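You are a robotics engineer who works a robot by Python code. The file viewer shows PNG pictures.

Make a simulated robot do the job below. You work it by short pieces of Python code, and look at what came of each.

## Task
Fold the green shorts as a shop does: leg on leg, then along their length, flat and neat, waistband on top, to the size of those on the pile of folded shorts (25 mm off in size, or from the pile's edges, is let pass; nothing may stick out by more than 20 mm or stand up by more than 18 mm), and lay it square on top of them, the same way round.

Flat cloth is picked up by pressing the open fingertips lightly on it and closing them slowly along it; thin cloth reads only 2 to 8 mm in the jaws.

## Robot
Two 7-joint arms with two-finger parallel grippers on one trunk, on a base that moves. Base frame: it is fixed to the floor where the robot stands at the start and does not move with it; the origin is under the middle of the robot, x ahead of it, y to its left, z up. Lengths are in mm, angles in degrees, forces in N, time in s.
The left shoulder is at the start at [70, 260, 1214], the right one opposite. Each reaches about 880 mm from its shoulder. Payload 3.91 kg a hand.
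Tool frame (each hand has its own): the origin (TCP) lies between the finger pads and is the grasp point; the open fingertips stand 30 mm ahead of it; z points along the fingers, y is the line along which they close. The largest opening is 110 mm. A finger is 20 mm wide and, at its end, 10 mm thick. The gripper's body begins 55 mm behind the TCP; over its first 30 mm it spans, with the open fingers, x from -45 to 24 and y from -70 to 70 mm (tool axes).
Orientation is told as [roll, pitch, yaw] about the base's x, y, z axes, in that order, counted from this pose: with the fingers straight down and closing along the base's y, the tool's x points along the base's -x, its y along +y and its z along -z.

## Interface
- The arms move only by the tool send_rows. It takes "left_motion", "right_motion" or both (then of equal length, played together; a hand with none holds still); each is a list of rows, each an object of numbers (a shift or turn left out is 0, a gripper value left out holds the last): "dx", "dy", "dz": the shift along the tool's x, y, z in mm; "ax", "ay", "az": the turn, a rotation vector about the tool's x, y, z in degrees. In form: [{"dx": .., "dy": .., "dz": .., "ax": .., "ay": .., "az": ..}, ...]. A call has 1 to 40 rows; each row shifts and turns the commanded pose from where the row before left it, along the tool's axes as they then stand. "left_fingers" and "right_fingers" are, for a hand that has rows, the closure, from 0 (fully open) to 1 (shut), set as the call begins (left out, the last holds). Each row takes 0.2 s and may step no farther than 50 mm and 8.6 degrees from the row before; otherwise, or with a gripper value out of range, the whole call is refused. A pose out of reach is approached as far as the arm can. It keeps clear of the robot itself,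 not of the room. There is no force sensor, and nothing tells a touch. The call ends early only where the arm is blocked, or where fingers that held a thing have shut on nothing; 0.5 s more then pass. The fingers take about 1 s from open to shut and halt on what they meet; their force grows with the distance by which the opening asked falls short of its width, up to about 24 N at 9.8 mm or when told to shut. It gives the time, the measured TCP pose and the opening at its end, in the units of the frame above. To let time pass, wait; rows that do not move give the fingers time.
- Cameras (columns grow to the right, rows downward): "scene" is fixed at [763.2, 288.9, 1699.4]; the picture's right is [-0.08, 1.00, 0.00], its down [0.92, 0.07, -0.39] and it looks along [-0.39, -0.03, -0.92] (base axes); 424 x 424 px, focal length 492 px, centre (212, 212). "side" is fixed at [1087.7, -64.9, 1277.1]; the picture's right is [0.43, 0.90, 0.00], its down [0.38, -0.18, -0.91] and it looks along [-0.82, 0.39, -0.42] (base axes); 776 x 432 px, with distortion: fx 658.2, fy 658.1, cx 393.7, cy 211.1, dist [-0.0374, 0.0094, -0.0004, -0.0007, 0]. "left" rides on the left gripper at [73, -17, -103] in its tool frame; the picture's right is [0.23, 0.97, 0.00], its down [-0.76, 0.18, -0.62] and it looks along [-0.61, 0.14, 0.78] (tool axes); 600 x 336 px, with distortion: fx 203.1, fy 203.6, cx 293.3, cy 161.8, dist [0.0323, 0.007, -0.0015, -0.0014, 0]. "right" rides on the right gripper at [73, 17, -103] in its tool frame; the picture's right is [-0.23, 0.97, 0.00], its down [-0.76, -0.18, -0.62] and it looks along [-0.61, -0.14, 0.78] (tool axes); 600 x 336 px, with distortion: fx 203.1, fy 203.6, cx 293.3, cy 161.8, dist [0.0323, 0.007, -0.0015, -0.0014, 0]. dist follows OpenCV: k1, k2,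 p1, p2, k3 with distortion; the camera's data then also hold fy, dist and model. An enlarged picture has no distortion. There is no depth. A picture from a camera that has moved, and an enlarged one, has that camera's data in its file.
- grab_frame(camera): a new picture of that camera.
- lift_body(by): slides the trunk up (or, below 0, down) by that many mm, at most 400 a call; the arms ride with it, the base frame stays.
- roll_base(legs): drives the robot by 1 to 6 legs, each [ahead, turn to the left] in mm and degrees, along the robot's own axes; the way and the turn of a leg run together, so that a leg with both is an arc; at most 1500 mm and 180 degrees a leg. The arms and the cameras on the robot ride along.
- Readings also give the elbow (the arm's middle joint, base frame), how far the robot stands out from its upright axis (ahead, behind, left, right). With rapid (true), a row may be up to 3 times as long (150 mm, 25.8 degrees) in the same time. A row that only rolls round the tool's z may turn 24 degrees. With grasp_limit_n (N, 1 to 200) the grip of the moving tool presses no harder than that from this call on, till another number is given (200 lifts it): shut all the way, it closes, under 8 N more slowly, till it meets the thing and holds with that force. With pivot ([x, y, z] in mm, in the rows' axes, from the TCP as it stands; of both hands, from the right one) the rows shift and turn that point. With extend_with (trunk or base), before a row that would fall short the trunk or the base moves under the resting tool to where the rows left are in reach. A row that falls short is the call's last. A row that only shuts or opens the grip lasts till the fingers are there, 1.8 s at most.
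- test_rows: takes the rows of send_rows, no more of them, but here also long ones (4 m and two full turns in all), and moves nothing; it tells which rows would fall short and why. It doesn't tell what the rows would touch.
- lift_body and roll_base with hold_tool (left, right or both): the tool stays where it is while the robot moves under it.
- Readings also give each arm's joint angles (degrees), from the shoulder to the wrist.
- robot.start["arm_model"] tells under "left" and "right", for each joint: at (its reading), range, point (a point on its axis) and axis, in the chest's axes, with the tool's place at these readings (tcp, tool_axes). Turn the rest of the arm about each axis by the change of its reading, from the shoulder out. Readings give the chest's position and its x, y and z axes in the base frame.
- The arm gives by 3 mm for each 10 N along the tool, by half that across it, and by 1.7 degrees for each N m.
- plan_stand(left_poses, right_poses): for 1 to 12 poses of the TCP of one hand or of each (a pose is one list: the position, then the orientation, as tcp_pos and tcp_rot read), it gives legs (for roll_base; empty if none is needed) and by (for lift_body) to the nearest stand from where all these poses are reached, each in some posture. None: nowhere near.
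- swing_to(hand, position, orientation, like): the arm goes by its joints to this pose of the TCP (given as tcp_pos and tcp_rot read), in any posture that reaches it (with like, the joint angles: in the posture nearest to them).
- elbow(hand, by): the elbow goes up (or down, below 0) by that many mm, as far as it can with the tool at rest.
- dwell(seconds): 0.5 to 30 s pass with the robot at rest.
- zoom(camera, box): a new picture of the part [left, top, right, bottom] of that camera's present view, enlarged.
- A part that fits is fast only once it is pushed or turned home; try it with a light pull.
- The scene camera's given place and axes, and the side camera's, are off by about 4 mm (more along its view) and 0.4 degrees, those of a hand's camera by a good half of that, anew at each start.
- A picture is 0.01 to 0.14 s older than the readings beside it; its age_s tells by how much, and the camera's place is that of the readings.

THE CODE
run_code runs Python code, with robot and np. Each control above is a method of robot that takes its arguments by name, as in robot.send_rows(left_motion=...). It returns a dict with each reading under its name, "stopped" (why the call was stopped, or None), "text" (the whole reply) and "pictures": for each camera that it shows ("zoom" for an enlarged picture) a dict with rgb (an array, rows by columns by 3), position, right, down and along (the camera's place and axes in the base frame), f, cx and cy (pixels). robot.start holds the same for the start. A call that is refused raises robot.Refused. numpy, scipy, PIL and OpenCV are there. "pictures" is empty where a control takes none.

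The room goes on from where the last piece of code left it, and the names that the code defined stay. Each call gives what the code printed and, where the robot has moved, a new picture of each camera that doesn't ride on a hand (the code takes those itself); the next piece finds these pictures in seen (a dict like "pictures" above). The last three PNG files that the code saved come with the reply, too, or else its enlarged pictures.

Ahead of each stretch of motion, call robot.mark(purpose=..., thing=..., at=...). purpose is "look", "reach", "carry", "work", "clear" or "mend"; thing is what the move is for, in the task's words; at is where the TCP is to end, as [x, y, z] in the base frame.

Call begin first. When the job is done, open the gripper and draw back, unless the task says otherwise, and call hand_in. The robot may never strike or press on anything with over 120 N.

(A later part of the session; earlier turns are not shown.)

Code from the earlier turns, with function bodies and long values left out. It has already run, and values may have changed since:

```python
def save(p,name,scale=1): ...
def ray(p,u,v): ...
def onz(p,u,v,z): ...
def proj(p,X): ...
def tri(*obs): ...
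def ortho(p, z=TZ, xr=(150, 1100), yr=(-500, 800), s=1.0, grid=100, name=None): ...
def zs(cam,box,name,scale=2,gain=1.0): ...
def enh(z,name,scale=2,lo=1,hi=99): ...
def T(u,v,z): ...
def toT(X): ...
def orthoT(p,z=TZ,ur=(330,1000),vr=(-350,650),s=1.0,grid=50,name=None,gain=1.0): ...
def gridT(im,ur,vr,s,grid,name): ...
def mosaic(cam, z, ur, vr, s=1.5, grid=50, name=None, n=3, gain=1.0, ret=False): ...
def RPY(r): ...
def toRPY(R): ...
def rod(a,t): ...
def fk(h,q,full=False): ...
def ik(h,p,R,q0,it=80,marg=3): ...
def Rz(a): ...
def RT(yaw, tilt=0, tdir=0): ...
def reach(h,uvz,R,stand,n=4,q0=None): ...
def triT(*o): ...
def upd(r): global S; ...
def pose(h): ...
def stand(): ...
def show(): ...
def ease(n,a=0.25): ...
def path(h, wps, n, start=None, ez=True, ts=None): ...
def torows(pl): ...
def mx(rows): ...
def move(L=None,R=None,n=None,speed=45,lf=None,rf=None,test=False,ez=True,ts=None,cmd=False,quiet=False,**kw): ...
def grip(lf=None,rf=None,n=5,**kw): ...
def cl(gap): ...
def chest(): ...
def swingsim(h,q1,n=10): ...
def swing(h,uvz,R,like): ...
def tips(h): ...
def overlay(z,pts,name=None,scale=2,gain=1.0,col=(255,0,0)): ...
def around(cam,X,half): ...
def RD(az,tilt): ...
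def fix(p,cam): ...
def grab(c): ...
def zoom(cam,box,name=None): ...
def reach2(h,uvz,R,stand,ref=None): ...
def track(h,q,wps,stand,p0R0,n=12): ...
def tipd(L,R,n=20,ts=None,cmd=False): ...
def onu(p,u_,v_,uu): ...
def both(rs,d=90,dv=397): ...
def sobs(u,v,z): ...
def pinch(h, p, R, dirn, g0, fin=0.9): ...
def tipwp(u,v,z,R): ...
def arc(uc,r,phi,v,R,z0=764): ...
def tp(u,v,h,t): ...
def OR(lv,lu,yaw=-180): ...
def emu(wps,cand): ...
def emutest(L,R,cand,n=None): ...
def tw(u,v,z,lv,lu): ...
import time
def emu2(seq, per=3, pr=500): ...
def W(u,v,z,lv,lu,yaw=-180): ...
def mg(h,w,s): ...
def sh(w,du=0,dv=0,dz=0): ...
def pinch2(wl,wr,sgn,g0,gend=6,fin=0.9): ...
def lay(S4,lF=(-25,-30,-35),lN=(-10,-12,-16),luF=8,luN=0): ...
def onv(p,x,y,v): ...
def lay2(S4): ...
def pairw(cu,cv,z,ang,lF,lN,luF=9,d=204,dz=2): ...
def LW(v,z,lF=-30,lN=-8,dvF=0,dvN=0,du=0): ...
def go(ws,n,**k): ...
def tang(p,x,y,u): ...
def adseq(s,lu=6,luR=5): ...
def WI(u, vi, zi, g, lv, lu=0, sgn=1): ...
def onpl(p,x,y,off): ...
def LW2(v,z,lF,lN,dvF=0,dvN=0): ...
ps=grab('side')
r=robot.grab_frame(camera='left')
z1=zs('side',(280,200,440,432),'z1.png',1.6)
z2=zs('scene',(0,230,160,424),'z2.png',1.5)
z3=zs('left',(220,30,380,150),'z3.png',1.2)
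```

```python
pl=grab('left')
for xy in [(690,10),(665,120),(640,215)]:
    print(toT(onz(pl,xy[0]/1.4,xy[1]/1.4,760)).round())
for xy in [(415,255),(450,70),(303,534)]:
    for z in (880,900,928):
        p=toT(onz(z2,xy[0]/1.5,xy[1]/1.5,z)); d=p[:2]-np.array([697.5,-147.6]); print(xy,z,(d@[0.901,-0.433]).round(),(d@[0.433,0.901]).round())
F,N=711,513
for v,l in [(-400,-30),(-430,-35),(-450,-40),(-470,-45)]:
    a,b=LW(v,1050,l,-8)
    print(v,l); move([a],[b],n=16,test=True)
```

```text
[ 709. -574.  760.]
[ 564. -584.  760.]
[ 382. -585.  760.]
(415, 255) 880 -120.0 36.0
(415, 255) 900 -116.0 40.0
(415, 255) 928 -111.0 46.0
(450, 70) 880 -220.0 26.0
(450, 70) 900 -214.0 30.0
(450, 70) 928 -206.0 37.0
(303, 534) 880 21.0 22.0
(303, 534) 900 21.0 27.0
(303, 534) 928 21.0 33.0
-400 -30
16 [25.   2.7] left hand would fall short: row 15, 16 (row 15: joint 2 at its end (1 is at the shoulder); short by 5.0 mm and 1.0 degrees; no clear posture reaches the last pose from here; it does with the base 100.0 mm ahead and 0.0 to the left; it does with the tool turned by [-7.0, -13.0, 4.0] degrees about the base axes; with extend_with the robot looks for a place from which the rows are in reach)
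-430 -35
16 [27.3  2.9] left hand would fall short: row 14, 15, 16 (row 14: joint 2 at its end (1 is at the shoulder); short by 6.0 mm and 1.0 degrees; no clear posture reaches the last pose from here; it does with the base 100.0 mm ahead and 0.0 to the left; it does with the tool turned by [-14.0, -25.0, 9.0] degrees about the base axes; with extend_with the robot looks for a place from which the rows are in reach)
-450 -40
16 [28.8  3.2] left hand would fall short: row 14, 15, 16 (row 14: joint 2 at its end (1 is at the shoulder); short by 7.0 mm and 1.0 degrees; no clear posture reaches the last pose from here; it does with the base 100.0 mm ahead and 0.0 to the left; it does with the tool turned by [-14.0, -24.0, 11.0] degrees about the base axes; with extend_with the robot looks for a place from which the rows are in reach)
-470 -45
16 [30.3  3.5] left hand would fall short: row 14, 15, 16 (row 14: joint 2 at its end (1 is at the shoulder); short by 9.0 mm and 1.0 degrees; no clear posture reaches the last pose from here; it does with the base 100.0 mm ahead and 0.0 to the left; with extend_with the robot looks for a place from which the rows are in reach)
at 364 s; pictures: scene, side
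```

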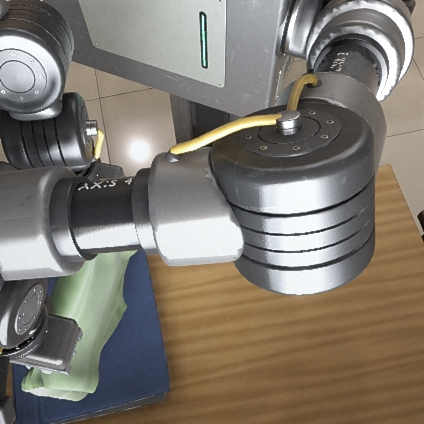

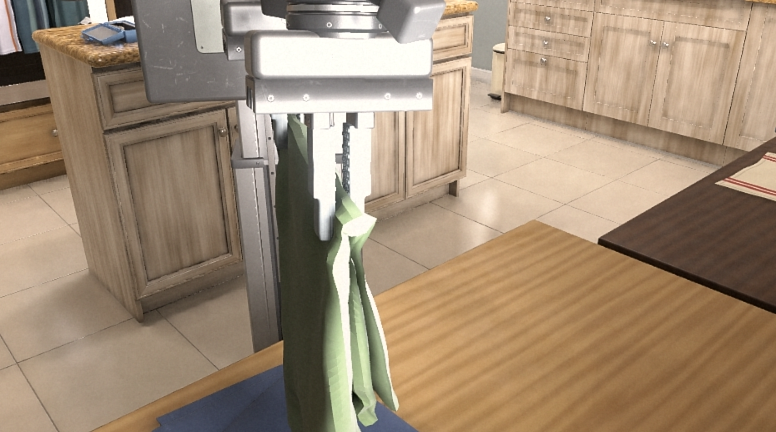

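```python
upd(robot.grab_frame(camera='left')); show()
F,N=711,513
ws=[pairw(610,-215,1075,-16,-18,-4,d=198),pairw(612,-330,1072,-6,-33,-7,d=198),pairw(612,-398,1057,-1,-41,-9,d=198),pairw(612,-420,1041,0,-43,-10,d=198)]
L=[w[0] for w in ws]; R=[w[1] for w in ws]
print(tipd(L,R))
move(L,R,n=18,test=True)
ws2=ws+[LW(-375,1008,-40,-10),LW(-322,962,-36,-10),LW(-290,940,-35,-10),LW(-228,918,-35,-10)]
move([w[0] for w in ws2],[w[1] for w in ws2],n=32,test=True)
ws3=ws2+[LW(-168,884,-37,-10),LW(-112,844,-40,-10),LW(-68,816,-42,-10),LW(-35,802,-42,-10,dvF=-18)]
r=move([w[0] for w in ws3],[w[1] for w in ws3],n=40,test=True)
```

```text
t 361.3 stopped None stand [ 205.8  146.7  -35.1 1235.1]
left T [ 694.2 -143.8 1106.1] z [ 11. -13. -99.] x [ 90. -40.  15.] gap 8.1 q [118.7, 4.4, -111.1, 88.2, -68.6, 20.0, 5.0] elb [ 691.  127. 1408.]
right T [ 519.5  -60.9 1104.5] z [  -1.   -3. -100.] x [ 91. -42.   0.] gap 10.4 q [123.4, -1.9, -99.6, 115.1, -67.3, 26.1, 18.8] elb [ 400. -254. 1438.]
[198. 198. 198. 199. 199. 199. 199. 199. 199. 199. 199. 198. 198. 198. 198. 198. 198. 198. 198. 198. 198.]
18 [24.5  3.3] every row is in reach
32 [26.4  3.3] every row is in reach
40 [29.1  3.7] every row is in reach
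at 364 s; pictures: scene, side
```

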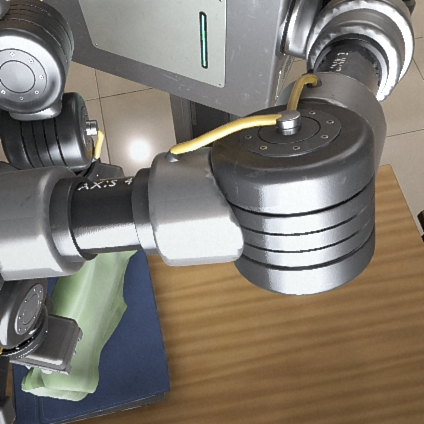

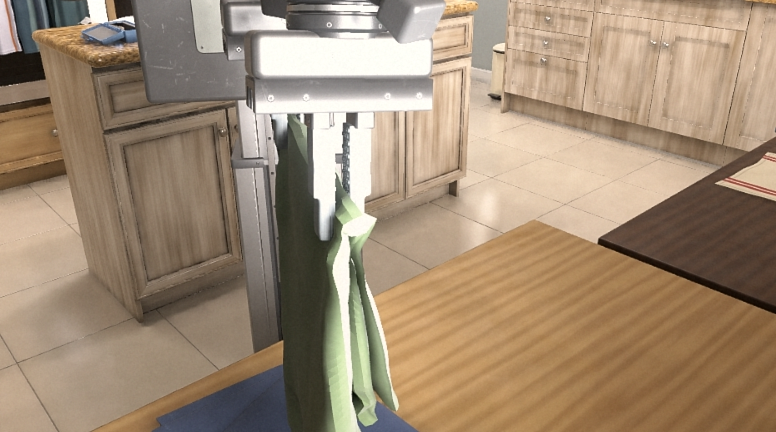

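```python
robot.mark(purpose='carry',thing='green shorts',at=list(T(*ws[-1][0][0])))
move(L,R,n=18)
print(np.array([toT(p) for p in tips('left')]).mean(0),np.array([toT(p) for p in tips('right')]).mean(0))
time.sleep(0.6)
pl=grab('left'); pr=grab('right'); save(pl,'l.png',1.6); save(pr,'r.png',1.6)
```

```text
rows 18
t 367.9 stopped None stand [ 205.8  146.7  -35.1 1235.5]
left T [ 705.4 -400.3 1064.6] z [ 16. -67. -72.] x [99. 11. 12.] gap 8.1 q [97.7, -14.8, -106.6, 43.2, -40.9, 2.4, 14.7] elb [ 633.   13. 1275.]
right T [ 513.2 -415.2 1070.1] z [ -0. -17. -99.] x [100.   0.  -0.] gap 10.6 q [122.0, 25.5, -128.3, 96.4, -69.5, 17.5, -60.0] elb [ 288. -399. 1406.]
[ 710.2 -420.6 1043. ] [ 513.2 -420.4 1040.5]
at 368 s; pictures: scene, side, l.png, r.png
```

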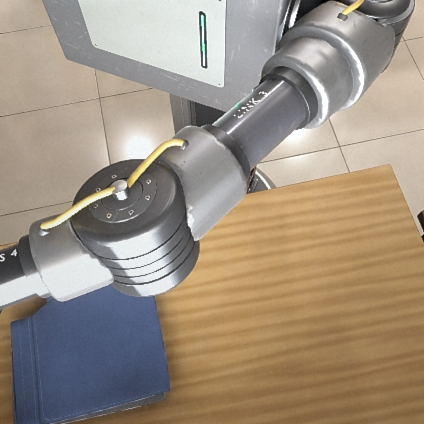

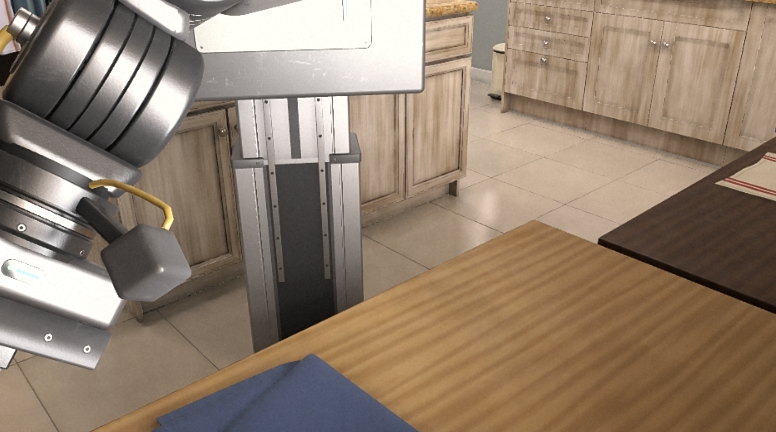

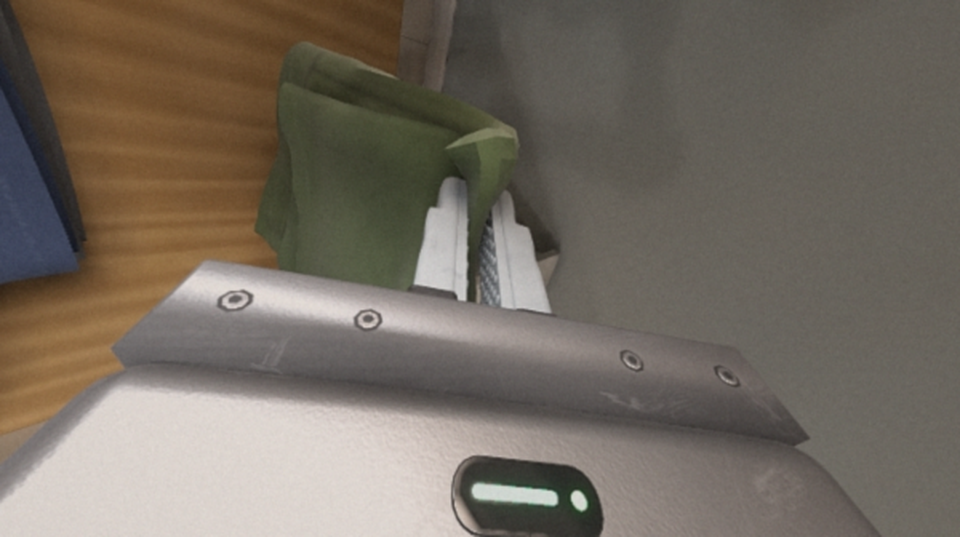

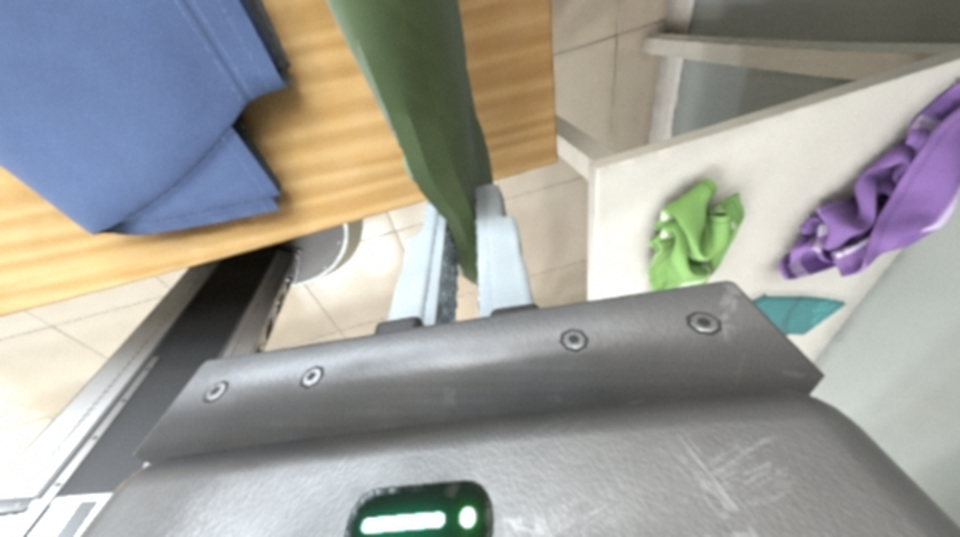

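```python
ws=[LW(-400,1022,-42,-10),LW(-365,1002,-40,-10),LW(-322,966,-37,-10)]
robot.mark(purpose='carry',thing='green shorts',at=list(T(*LW(-35,802,-42,-10,dvF=-18)[0][0])))
go(ws,8,cmd=True)
pl=grab('left'); pr=grab('right'); save(pl,'l.png',1.6); save(pr,'r.png',1.6)
zs('left',(110,0,350,200),'z1.png',1.6,1.3)
```

```text
8 [18.5  1. ] every row is in reach
rows 8
t 370.5 stopped None stand [ 205.8  146.7  -35.1 1235.5]
left T [ 705.5 -304.6  991.3] z [ 16. -60. -79.] x [99.  9. 13.] gap 8.1 q [94.4, -0.1, -106.2, 71.5, -43.8, -11.2, 19.4] elb [ 705.   78. 1256.]
right T [ 512.8 -317.   995.1] z [ -0. -17. -99.] x [100.  -0.  -0.] gap 10.6 q [113.4, 19.4, -123.5, 108.9, -67.3, 7.0, -39.8] elb [ 337. -385. 1365.]
at 371 s; pictures: scene, side, l.png, r.png, z1.png
```

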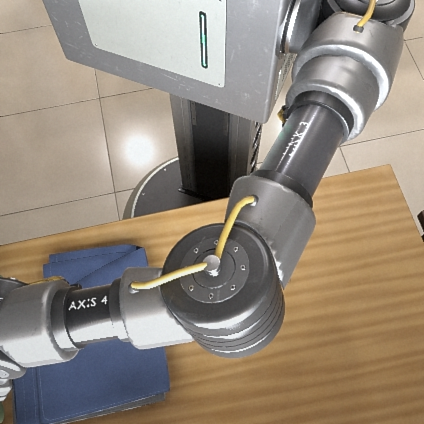

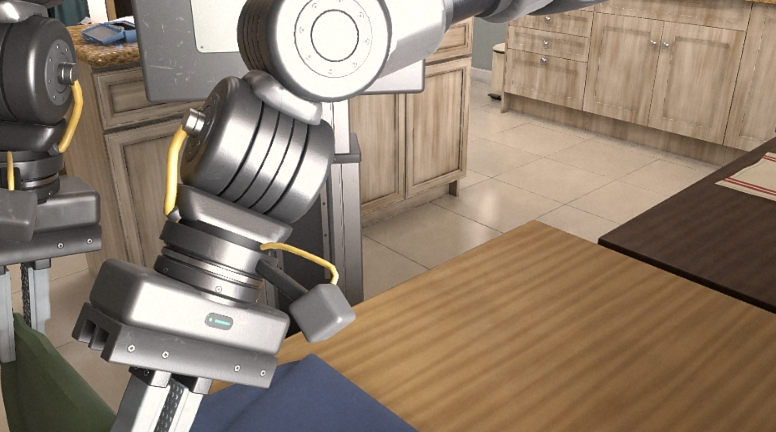

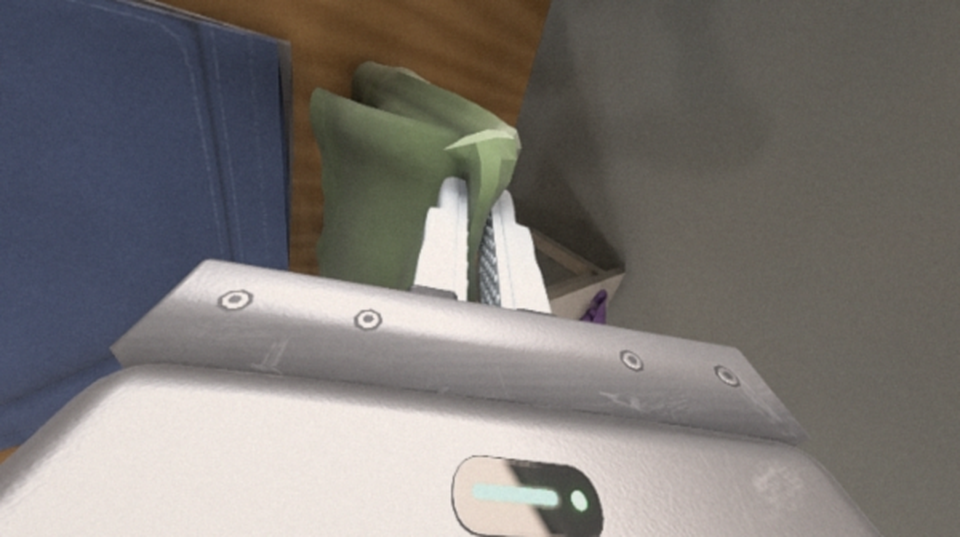

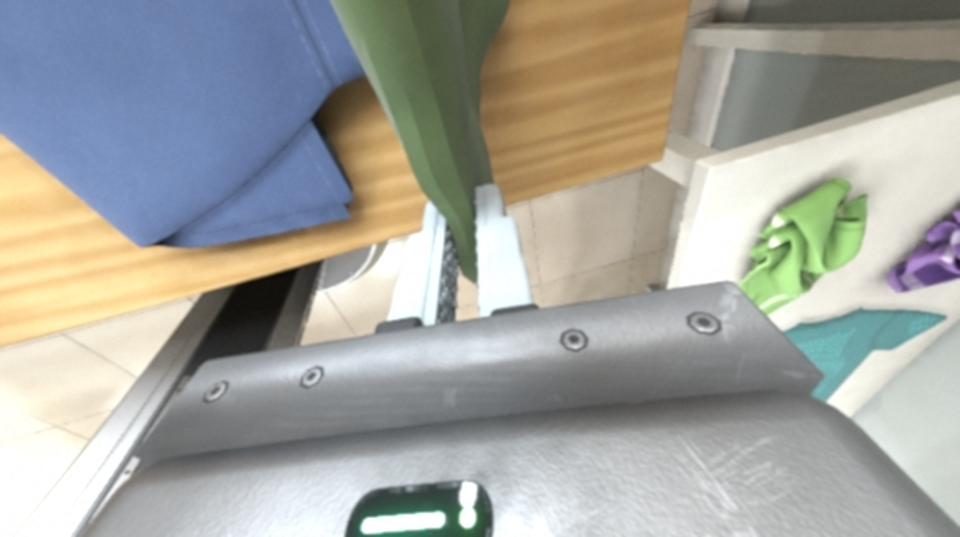

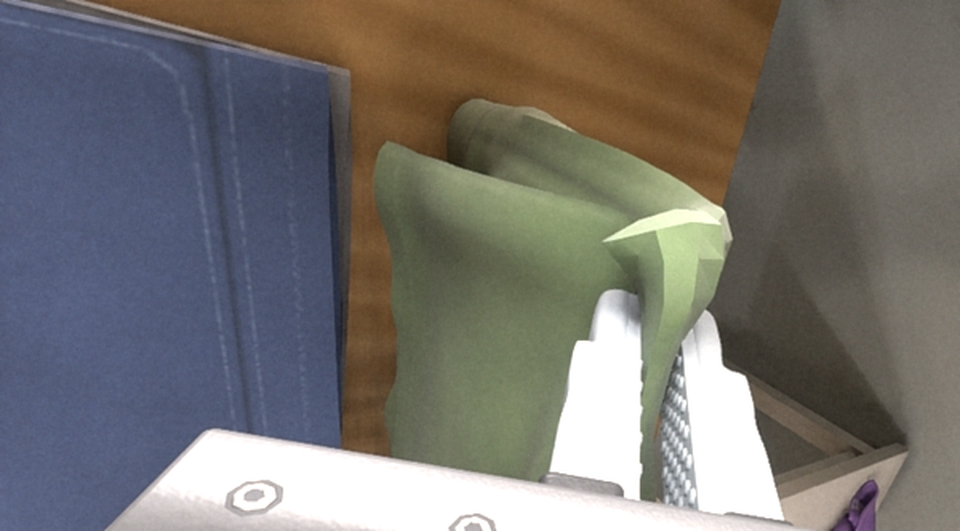

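```python
for nm,xy,zz in [('band',(365,63),(765,780,800)),('band2',(408,69),(765,800,850)),('hemfar',(318,88),(800,815,830)),('hemmid',(320,250),(775,790,805)),('pile',(290,43),(770,780))]:
    print(nm,[toT(onz(pl,xy[0]/1.6,xy[1]/1.6,z)).round() for z in zz])
for nm,xy,zz in [('bandN',(508,5),(765,780,800))]:
    print(nm,[toT(onz(pr,xy[0]/1.6,xy[1]/1.6,z)).round() for z in zz])
zs('scene',(0,300,80,424),'z1.png',1.5,1.3)
```

```text
band [array([ 749., -360.,  765.]), array([ 749., -353.,  780.]), array([ 750., -344.,  800.])]
band2 [array([ 752., -401.,  765.]), array([ 753., -380.,  800.]), array([ 755., -351.,  850.])]
hemfar [array([ 728., -311.,  800.]), array([ 730., -306.,  815.]), array([ 732., -301.,  830.])]
hemmid [array([ 580., -320.,  775.]), array([ 589., -315.,  790.]), array([ 598., -310.,  805.])]
pile [array([ 749., -303.,  770.]), array([ 750., -300.,  780.])]
bandN [array([ 570., -405.,  765.]), array([ 571., -401.,  780.]), array([ 572., -396.,  800.])]
at 371 s; pictures: z1.png
```

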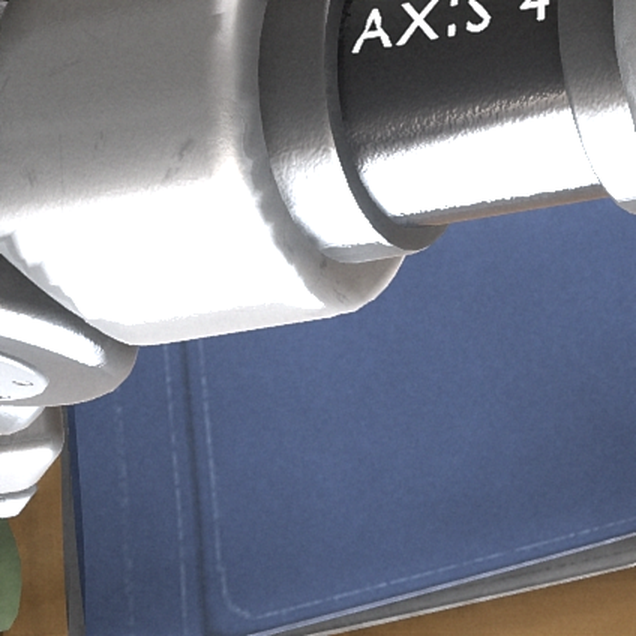

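```python
zs('left',(195,25,295,85),'z1.png',1.6,1.7)
zs('right',(230,0,370,80),'z2.png',1.4,1.3)
zs('side',(0,300,140,432),'z3.png',1.2,1.8)
```

```text
at 371 s; pictures: z1.png, z2.png, z3.png
```

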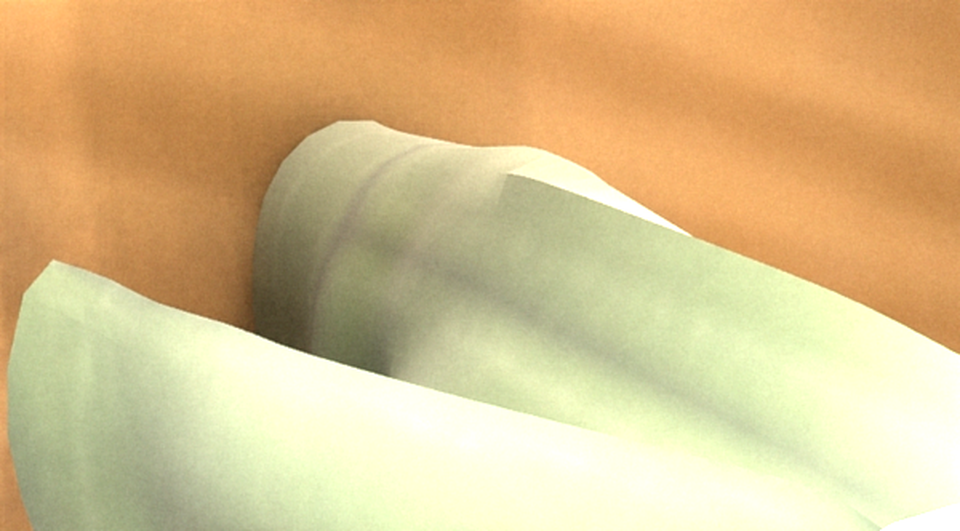

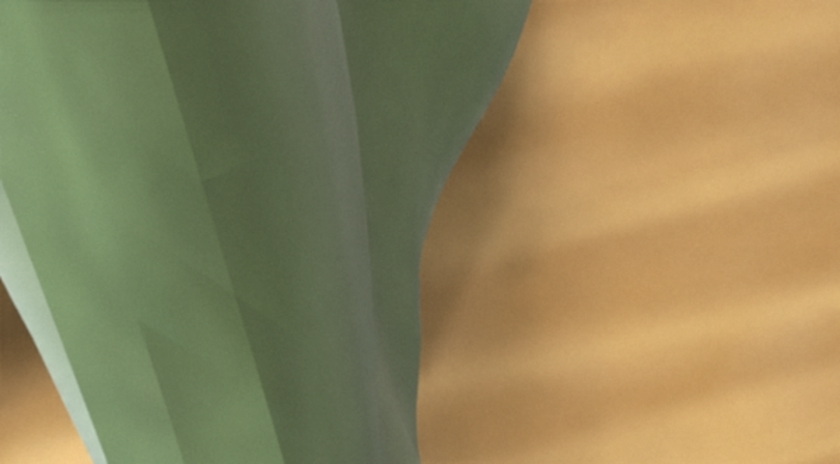

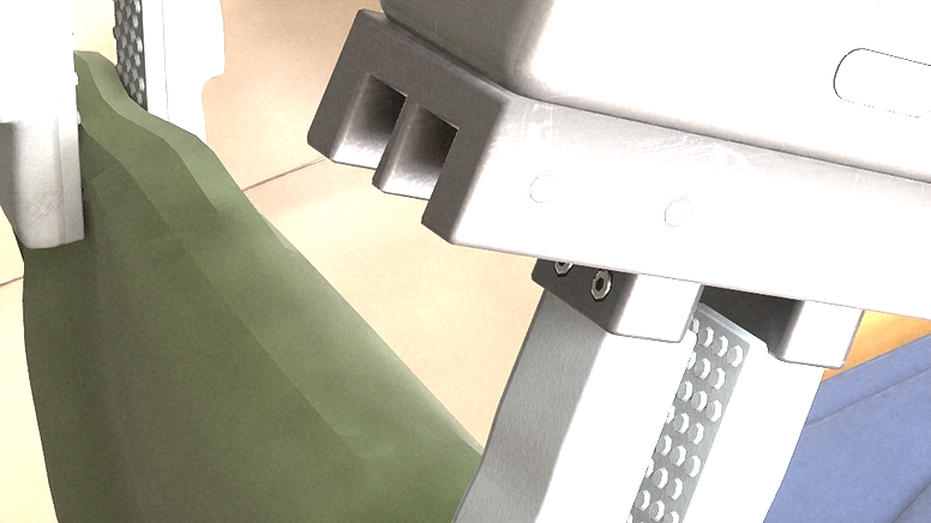

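```python
ws=[LW(-303,955,-37,-10),LW(-268,943,-37,-10),LW(-222,925,-37,-10),LW(-175,895,-38,-10)]
go(ws,9,cmd=True)
pl=grab('left'); pr=grab('right'); save(pl,'l.png',1.6); save(pr,'r.png',1.6)
zs('left',(170,0,410,200),'z1.png',1.6,1.3)
```

```text
9 [21.8  0.4] every row is in reach
rows 9
t 373.7 stopped None stand [ 205.8  146.7  -35.1 1229.2]
left T [ 705.7 -156.8  920.9] z [ 16. -61. -78.] x [99. 10. 12.] gap 8.1 q [89.6, 21.1, -110.5, 103.0, -37.0, -28.2, 19.3] elb [ 773.  201. 1216.]
right T [ 513.  -170.   924.8] z [ -0. -17. -99.] x [100.  -0.  -0.] gap 10.6 q [104.7, 1.4, -119.3, 114.5, -67.5, -0.4, -15.2] elb [ 429. -304. 1311.]
at 374 s; pictures: scene, side, l.png, r.png, z1.png
```

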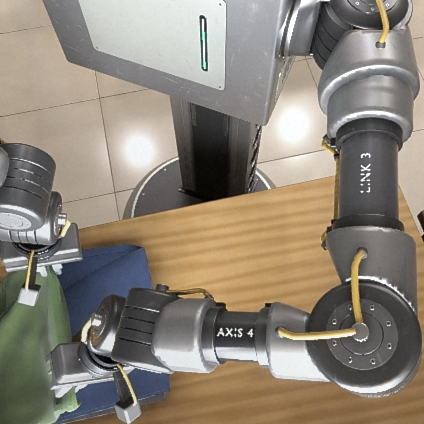

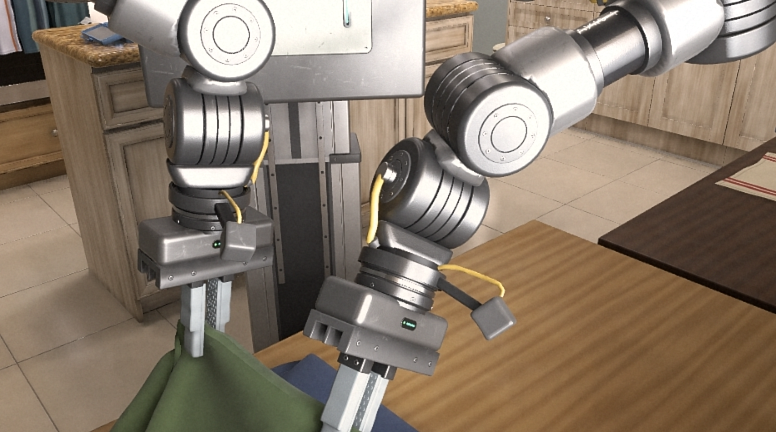

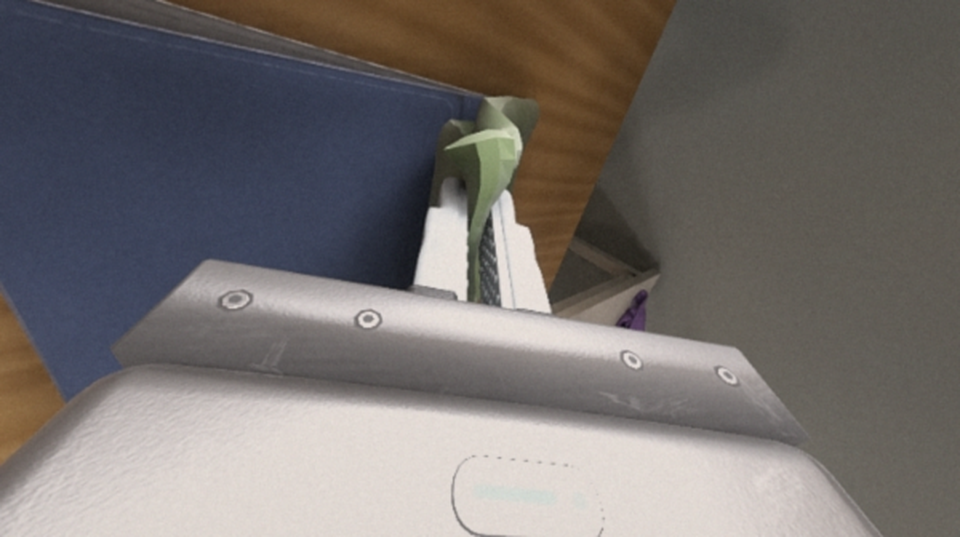

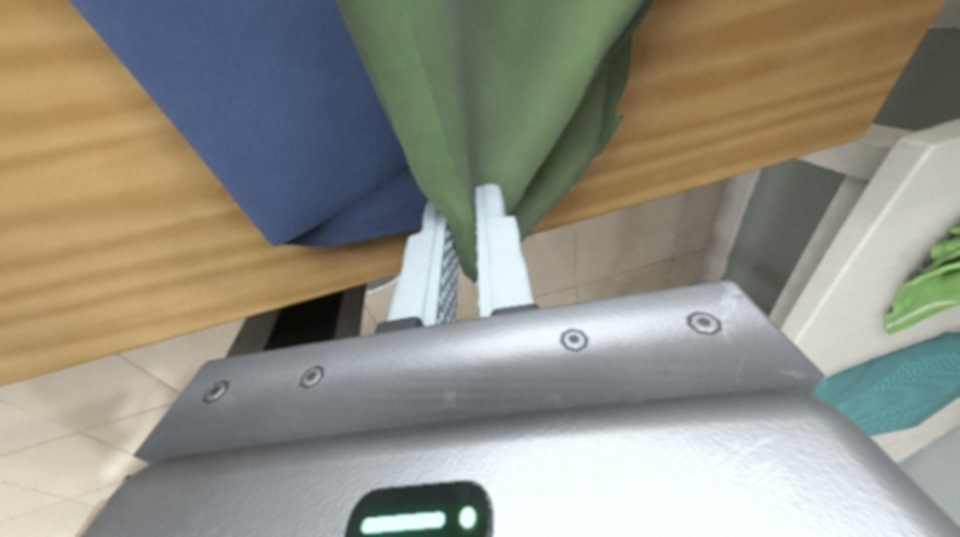

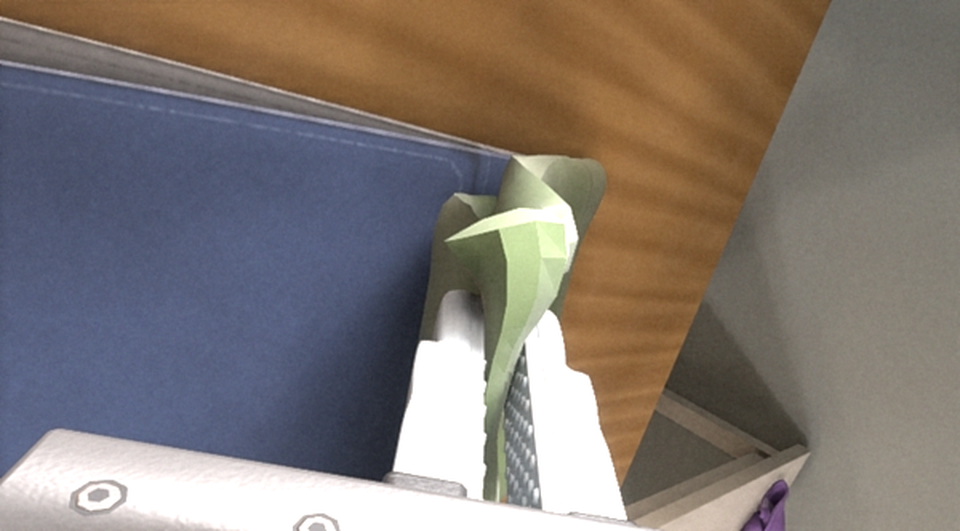

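```python
show()
pl=grab('left'); pr=grab('right')
for nm,xy,zz in [('bandfar',(538,102),(765,785,800)),('wfar',(485,97),(790,810)),('legfar',(452,120),(790,800,815))]:
    print(nm,[toT(onz(pl,xy[0]/1.6,xy[1]/1.6,z)).round() for z in zz])
for nm,xy,zz in [('hemN',(622,118),(765,780)),('hemN2',(600,152),(765,780)),('b',(650,3),(765,790))]:
    print(nm,[toT(onz(pr,xy[0]/1.6,xy[1]/1.6,z)).round() for z in zz])
zs('left',(255,45,355,110),'z1.png',1.6,1.3)
zs('right',(290,0,440,160),'z2.png',1.4,1.2)
zs('scene',(0,260,130,424),'z3.png',1.8,1.2)
```

```text
t 373.7 stopped None stand [ 205.8  146.7  -35.1 1229.2]
left T [ 705.7 -156.8  920.9] z [ 16. -61. -78.] x [99. 10. 12.] gap 8.1 q [89.6, 21.1, -110.5, 103.0, -37.0, -28.2, 19.3] elb [ 773.  201. 1216.]
right T [ 513.  -170.   924.8] z [ -0. -17. -99.] x [100.  -0.  -0.] gap 10.6 q [104.7, 1.4, -119.3, 114.5, -67.5, -0.4, -15.2] elb [ 429. -304. 1311.]
bandfar [array([ 753., -366.,  765.]), array([ 754., -341.,  785.]), array([ 754., -322.,  800.])]
wfar [array([ 749., -269.,  790.]), array([ 750., -251.,  810.])]
legfar [array([ 729., -241.,  790.]), array([ 731., -233.,  800.]), array([ 733., -221.,  815.])]
hemN [array([ 479., -323.,  765.]), array([ 485., -315.,  780.])]
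hemN2 [array([ 456., -305.,  765.]), array([ 463., -297.,  780.])]
b [array([ 550., -337.,  765.]), array([ 554., -321.,  790.])]
at 374 s; pictures: z1.png, z2.png, z3.png
```

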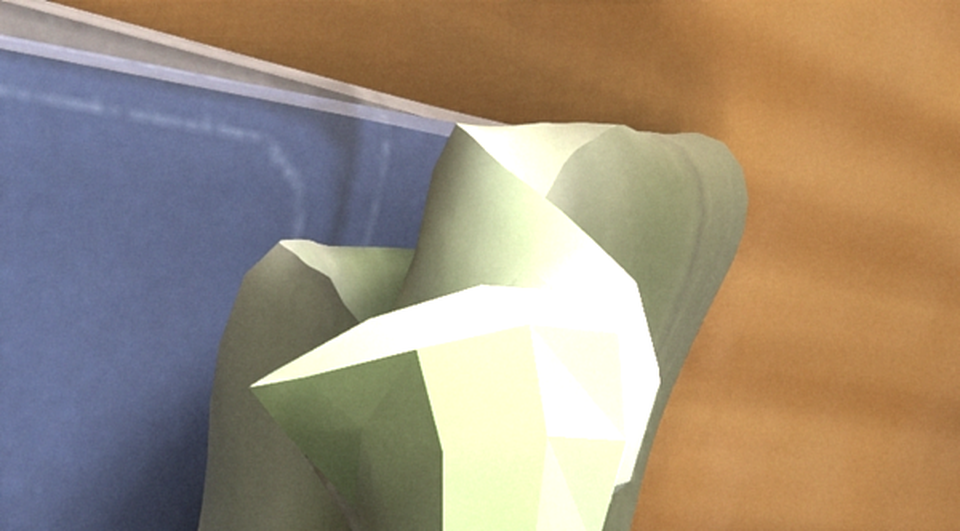

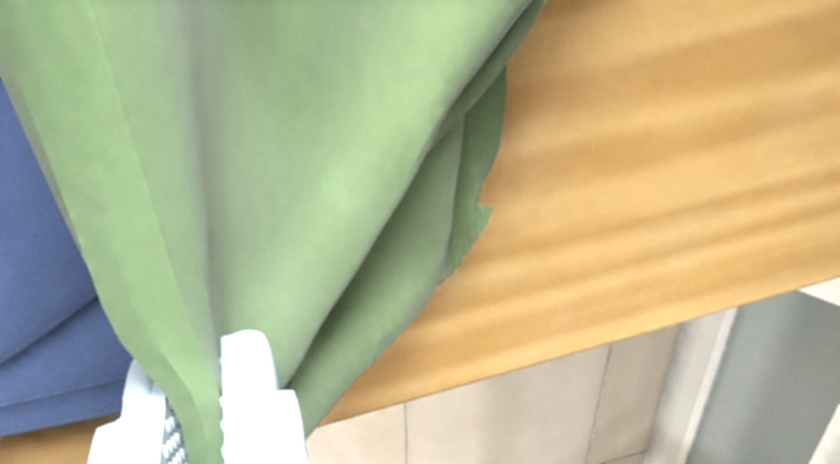

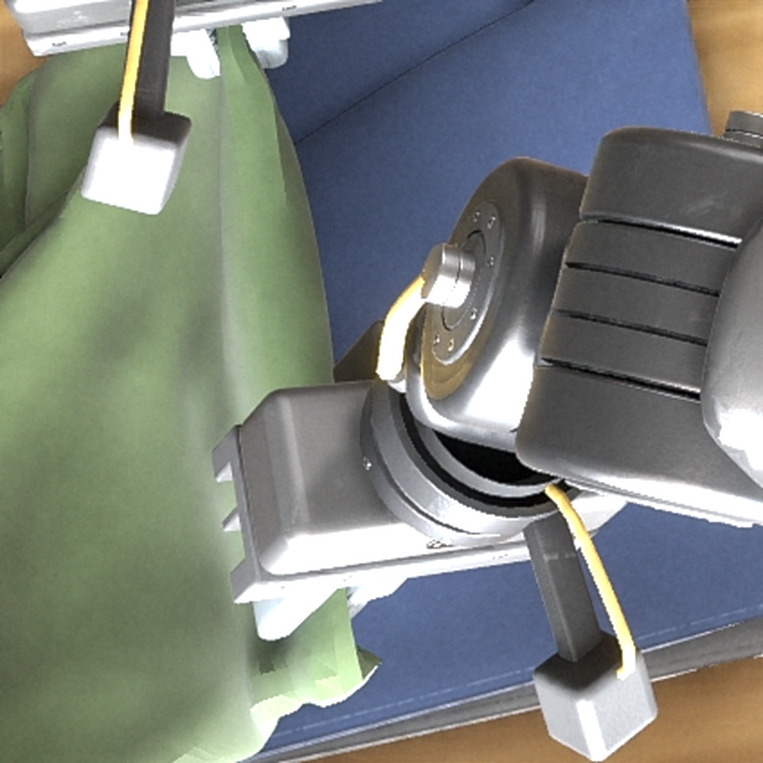

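```python
F,N=709,511
ws=[LW(-138,866,-39,-10),LW(-105,840,-41,-10),LW(-72,819,-42,-10,dvF=-6,dvN=6)]
go(ws,8,cmd=True)
pl=grab('left'); pr=grab('right'); save(pl,'l.png',1.6); save(pr,'r.png',1.6)
mosaic('scene',797,(400,800),(-350,80),s=2.2,name='m.png',gain=1.2)
```

```text
8 [19.8  0.9] every row is in reach
rows 8
t 375.9 stopped None stand [ 205.8  146.7  -35.1 1229.7]
left T [704.1 -58.  843.9] z [ 15. -66. -73.] x [99. 10. 11.] gap 8.1 q [77.7, 36.2, -116.6, 112.0, -15.0, -36.2, -2.5] elb [ 783.  306. 1148.]
right T [511.1 -60.6 848.6] z [ -0. -18. -98.] x [100.  -0.  -0.] gap 10.6 q [93.4, -15.2, -120.7, 106.3, -68.8, -6.0, -4.8] elb [ 480. -210. 1235.]
at 376 s; pictures: scene, side, l.png, r.png, m.png
```

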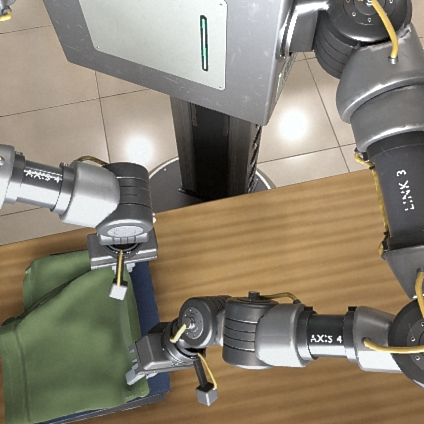

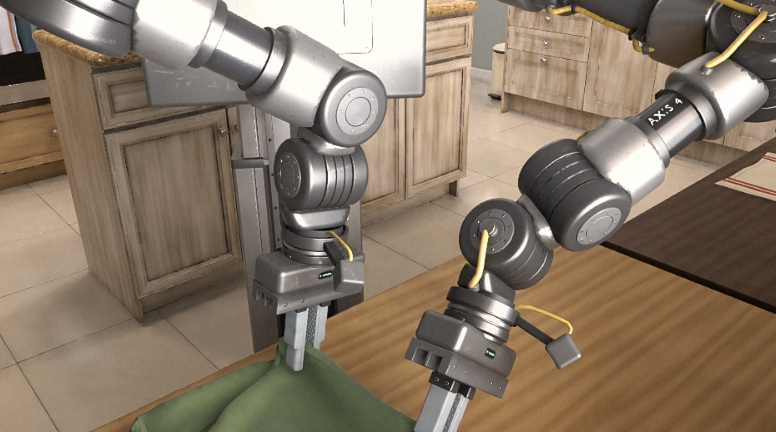

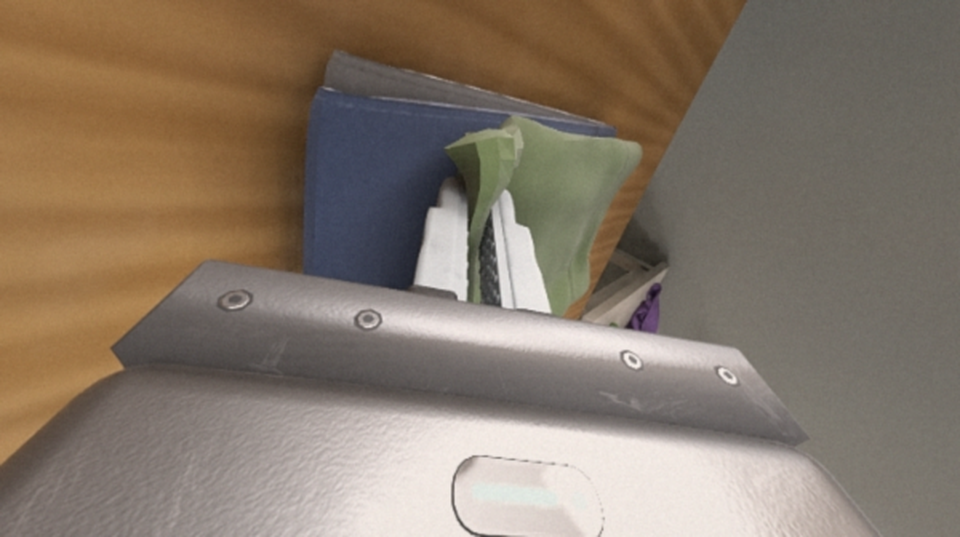

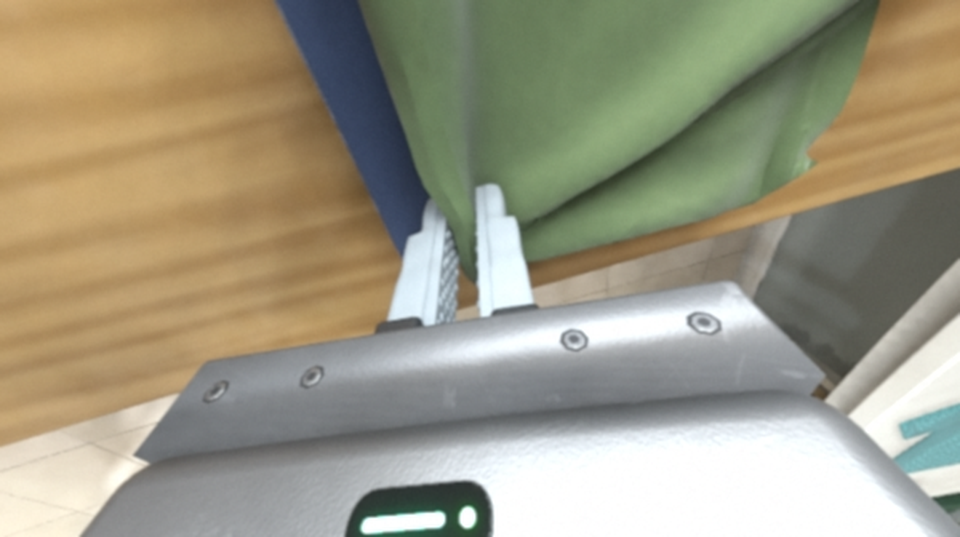

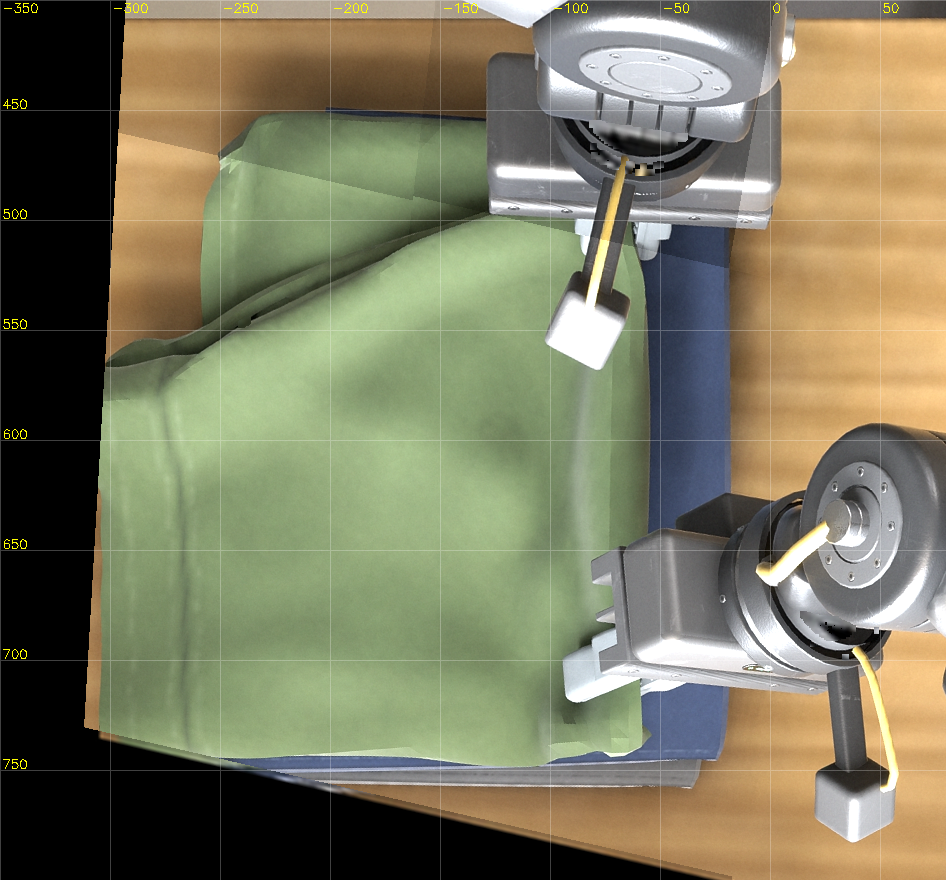

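```python
print([toT(onz(pl,x/1.6,y/1.6,797)).round() for x,y in [(640,147),(625,140),(560,128),(515,116),(580,297)]])
ws=[(W(710,-68,814,-42,9),W(512,-54,809,-10,0)),(W(711,-61,809,-42,9),W(513,-44,803,-11,0))]
robot.mark(purpose='carry',thing='green shorts',at=list(T(*ws[-1][0][0])))
go(ws,4,cmd=True)
pl=grab('left'); pr=grab('right'); save(pl,'l.png',1.6); save(pr,'r.png',1.6)
mosaic('scene',797,(400,800),(-350,80),s=2.2,name='m.png',gain=1.2)
```

```text
[array([ 735., -335.,  797.]), array([ 740., -289.,  797.]), array([ 743., -174.,  797.]), array([ 746., -124.,  797.]), array([ 531., -379.,  797.])]
4 [8.  0.5] every row is in reach
rows 4
t 377.3 stopped None stand [ 205.8  146.7  -35.1 1229.8]
left T [705.4 -41.6 831.8] z [ 15. -66. -73.] x [99. 10. 11.] gap 8.3 q [75.7, 38.5, -117.2, 112.3, -11.8, -35.7, -6.5] elb [ 782.  323. 1139.]
right T [512.5 -40.  834.3] z [  0. -20. -98.] x [100.  -0.   0.] gap 11.2 q [91.2, -19.4, -121.7, 102.9, -69.8, -6.6, -3.2] elb [ 486. -183. 1221.]
OFF right [-0.5 -1.7  1.9]
at 377 s; pictures: scene, side, l.png, r.png, m.png
```

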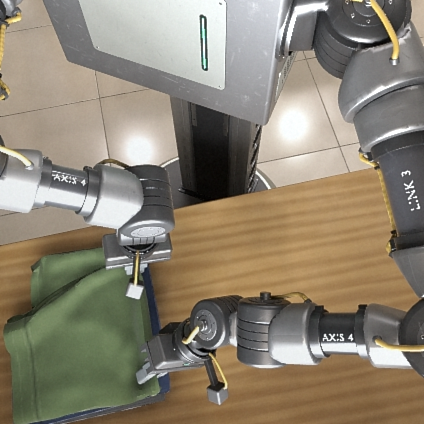

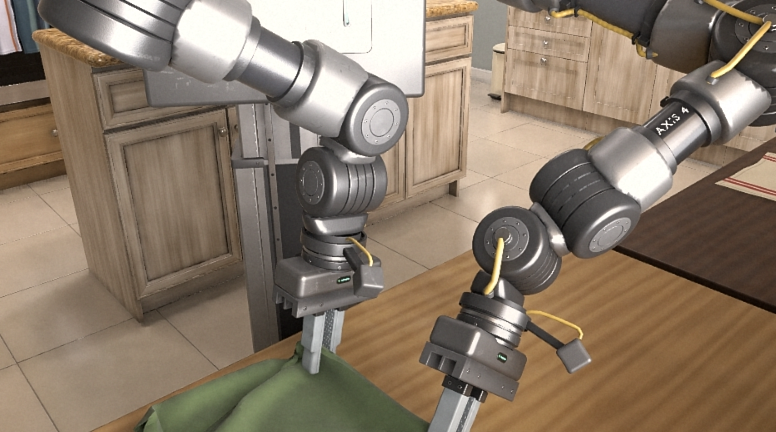

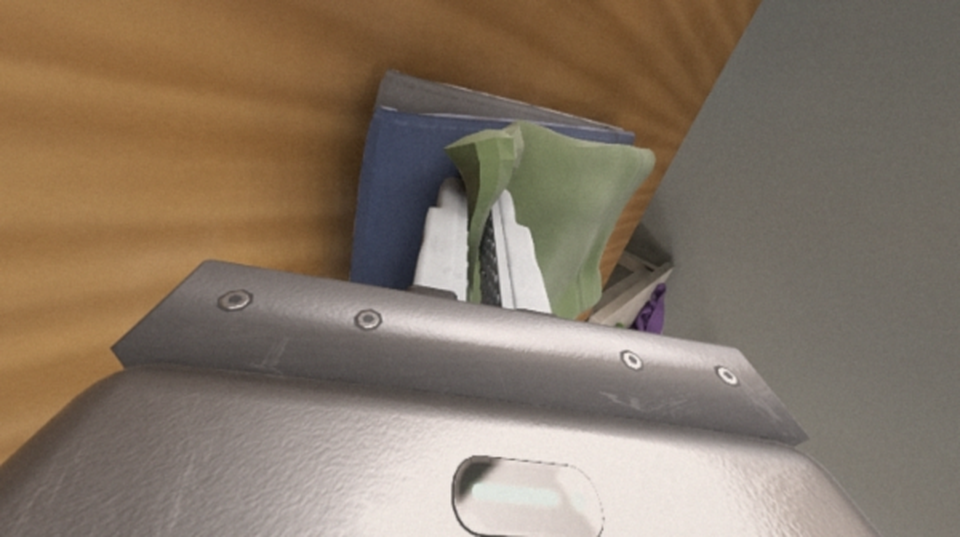

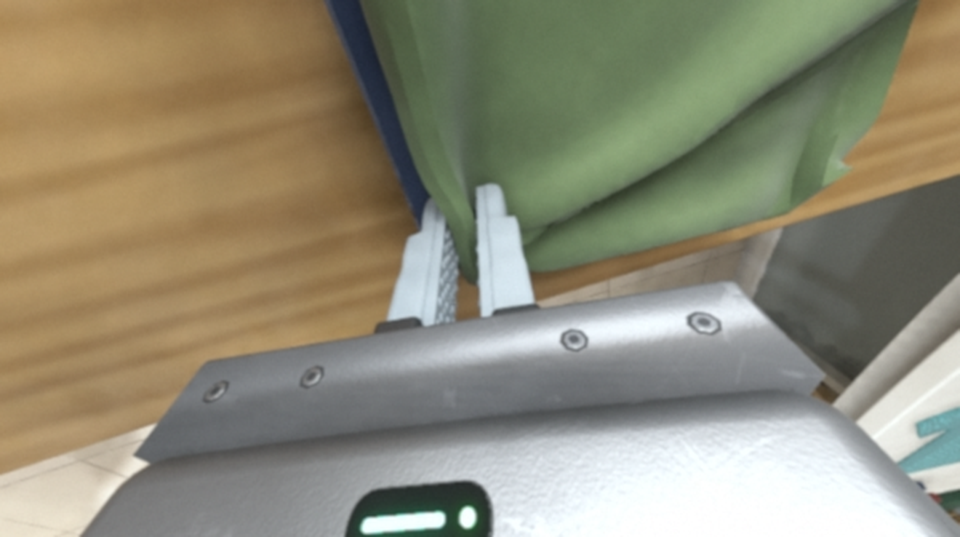

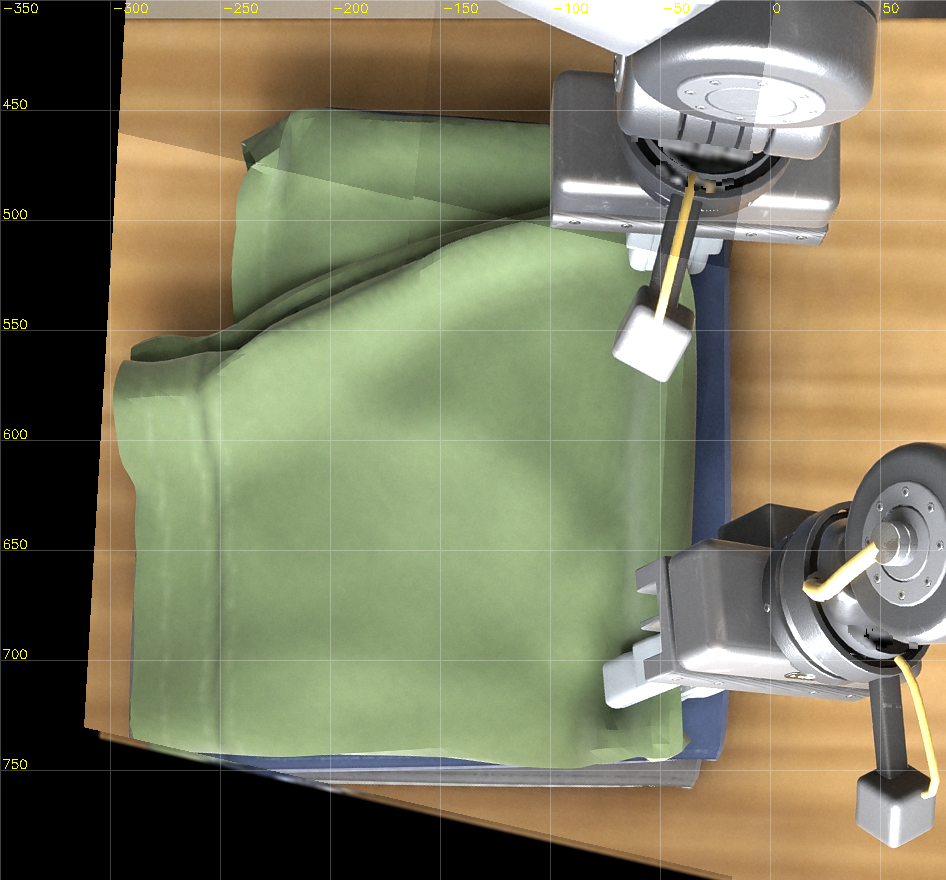

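```python
ws=[(W(711,-54,809,-42,9),W(513,-39,808,-8,0)),
    (W(711,-30,809,-40,9),W(513,-20,811,2,0)),
    (W(711,-2,812,-36,9),W(513,6,814,14,0)),
    (W(711,22,835,-30,9),W(513,18,838,20,0))]
L=[w[0] for w in ws]; R=[w[1] for w in ws]
r=move(L,R,n=9,cmd=True,test=True)
```

```text
9 [14.7  4.1] every row is in reach
at 377 s; pictures: scene, side
```

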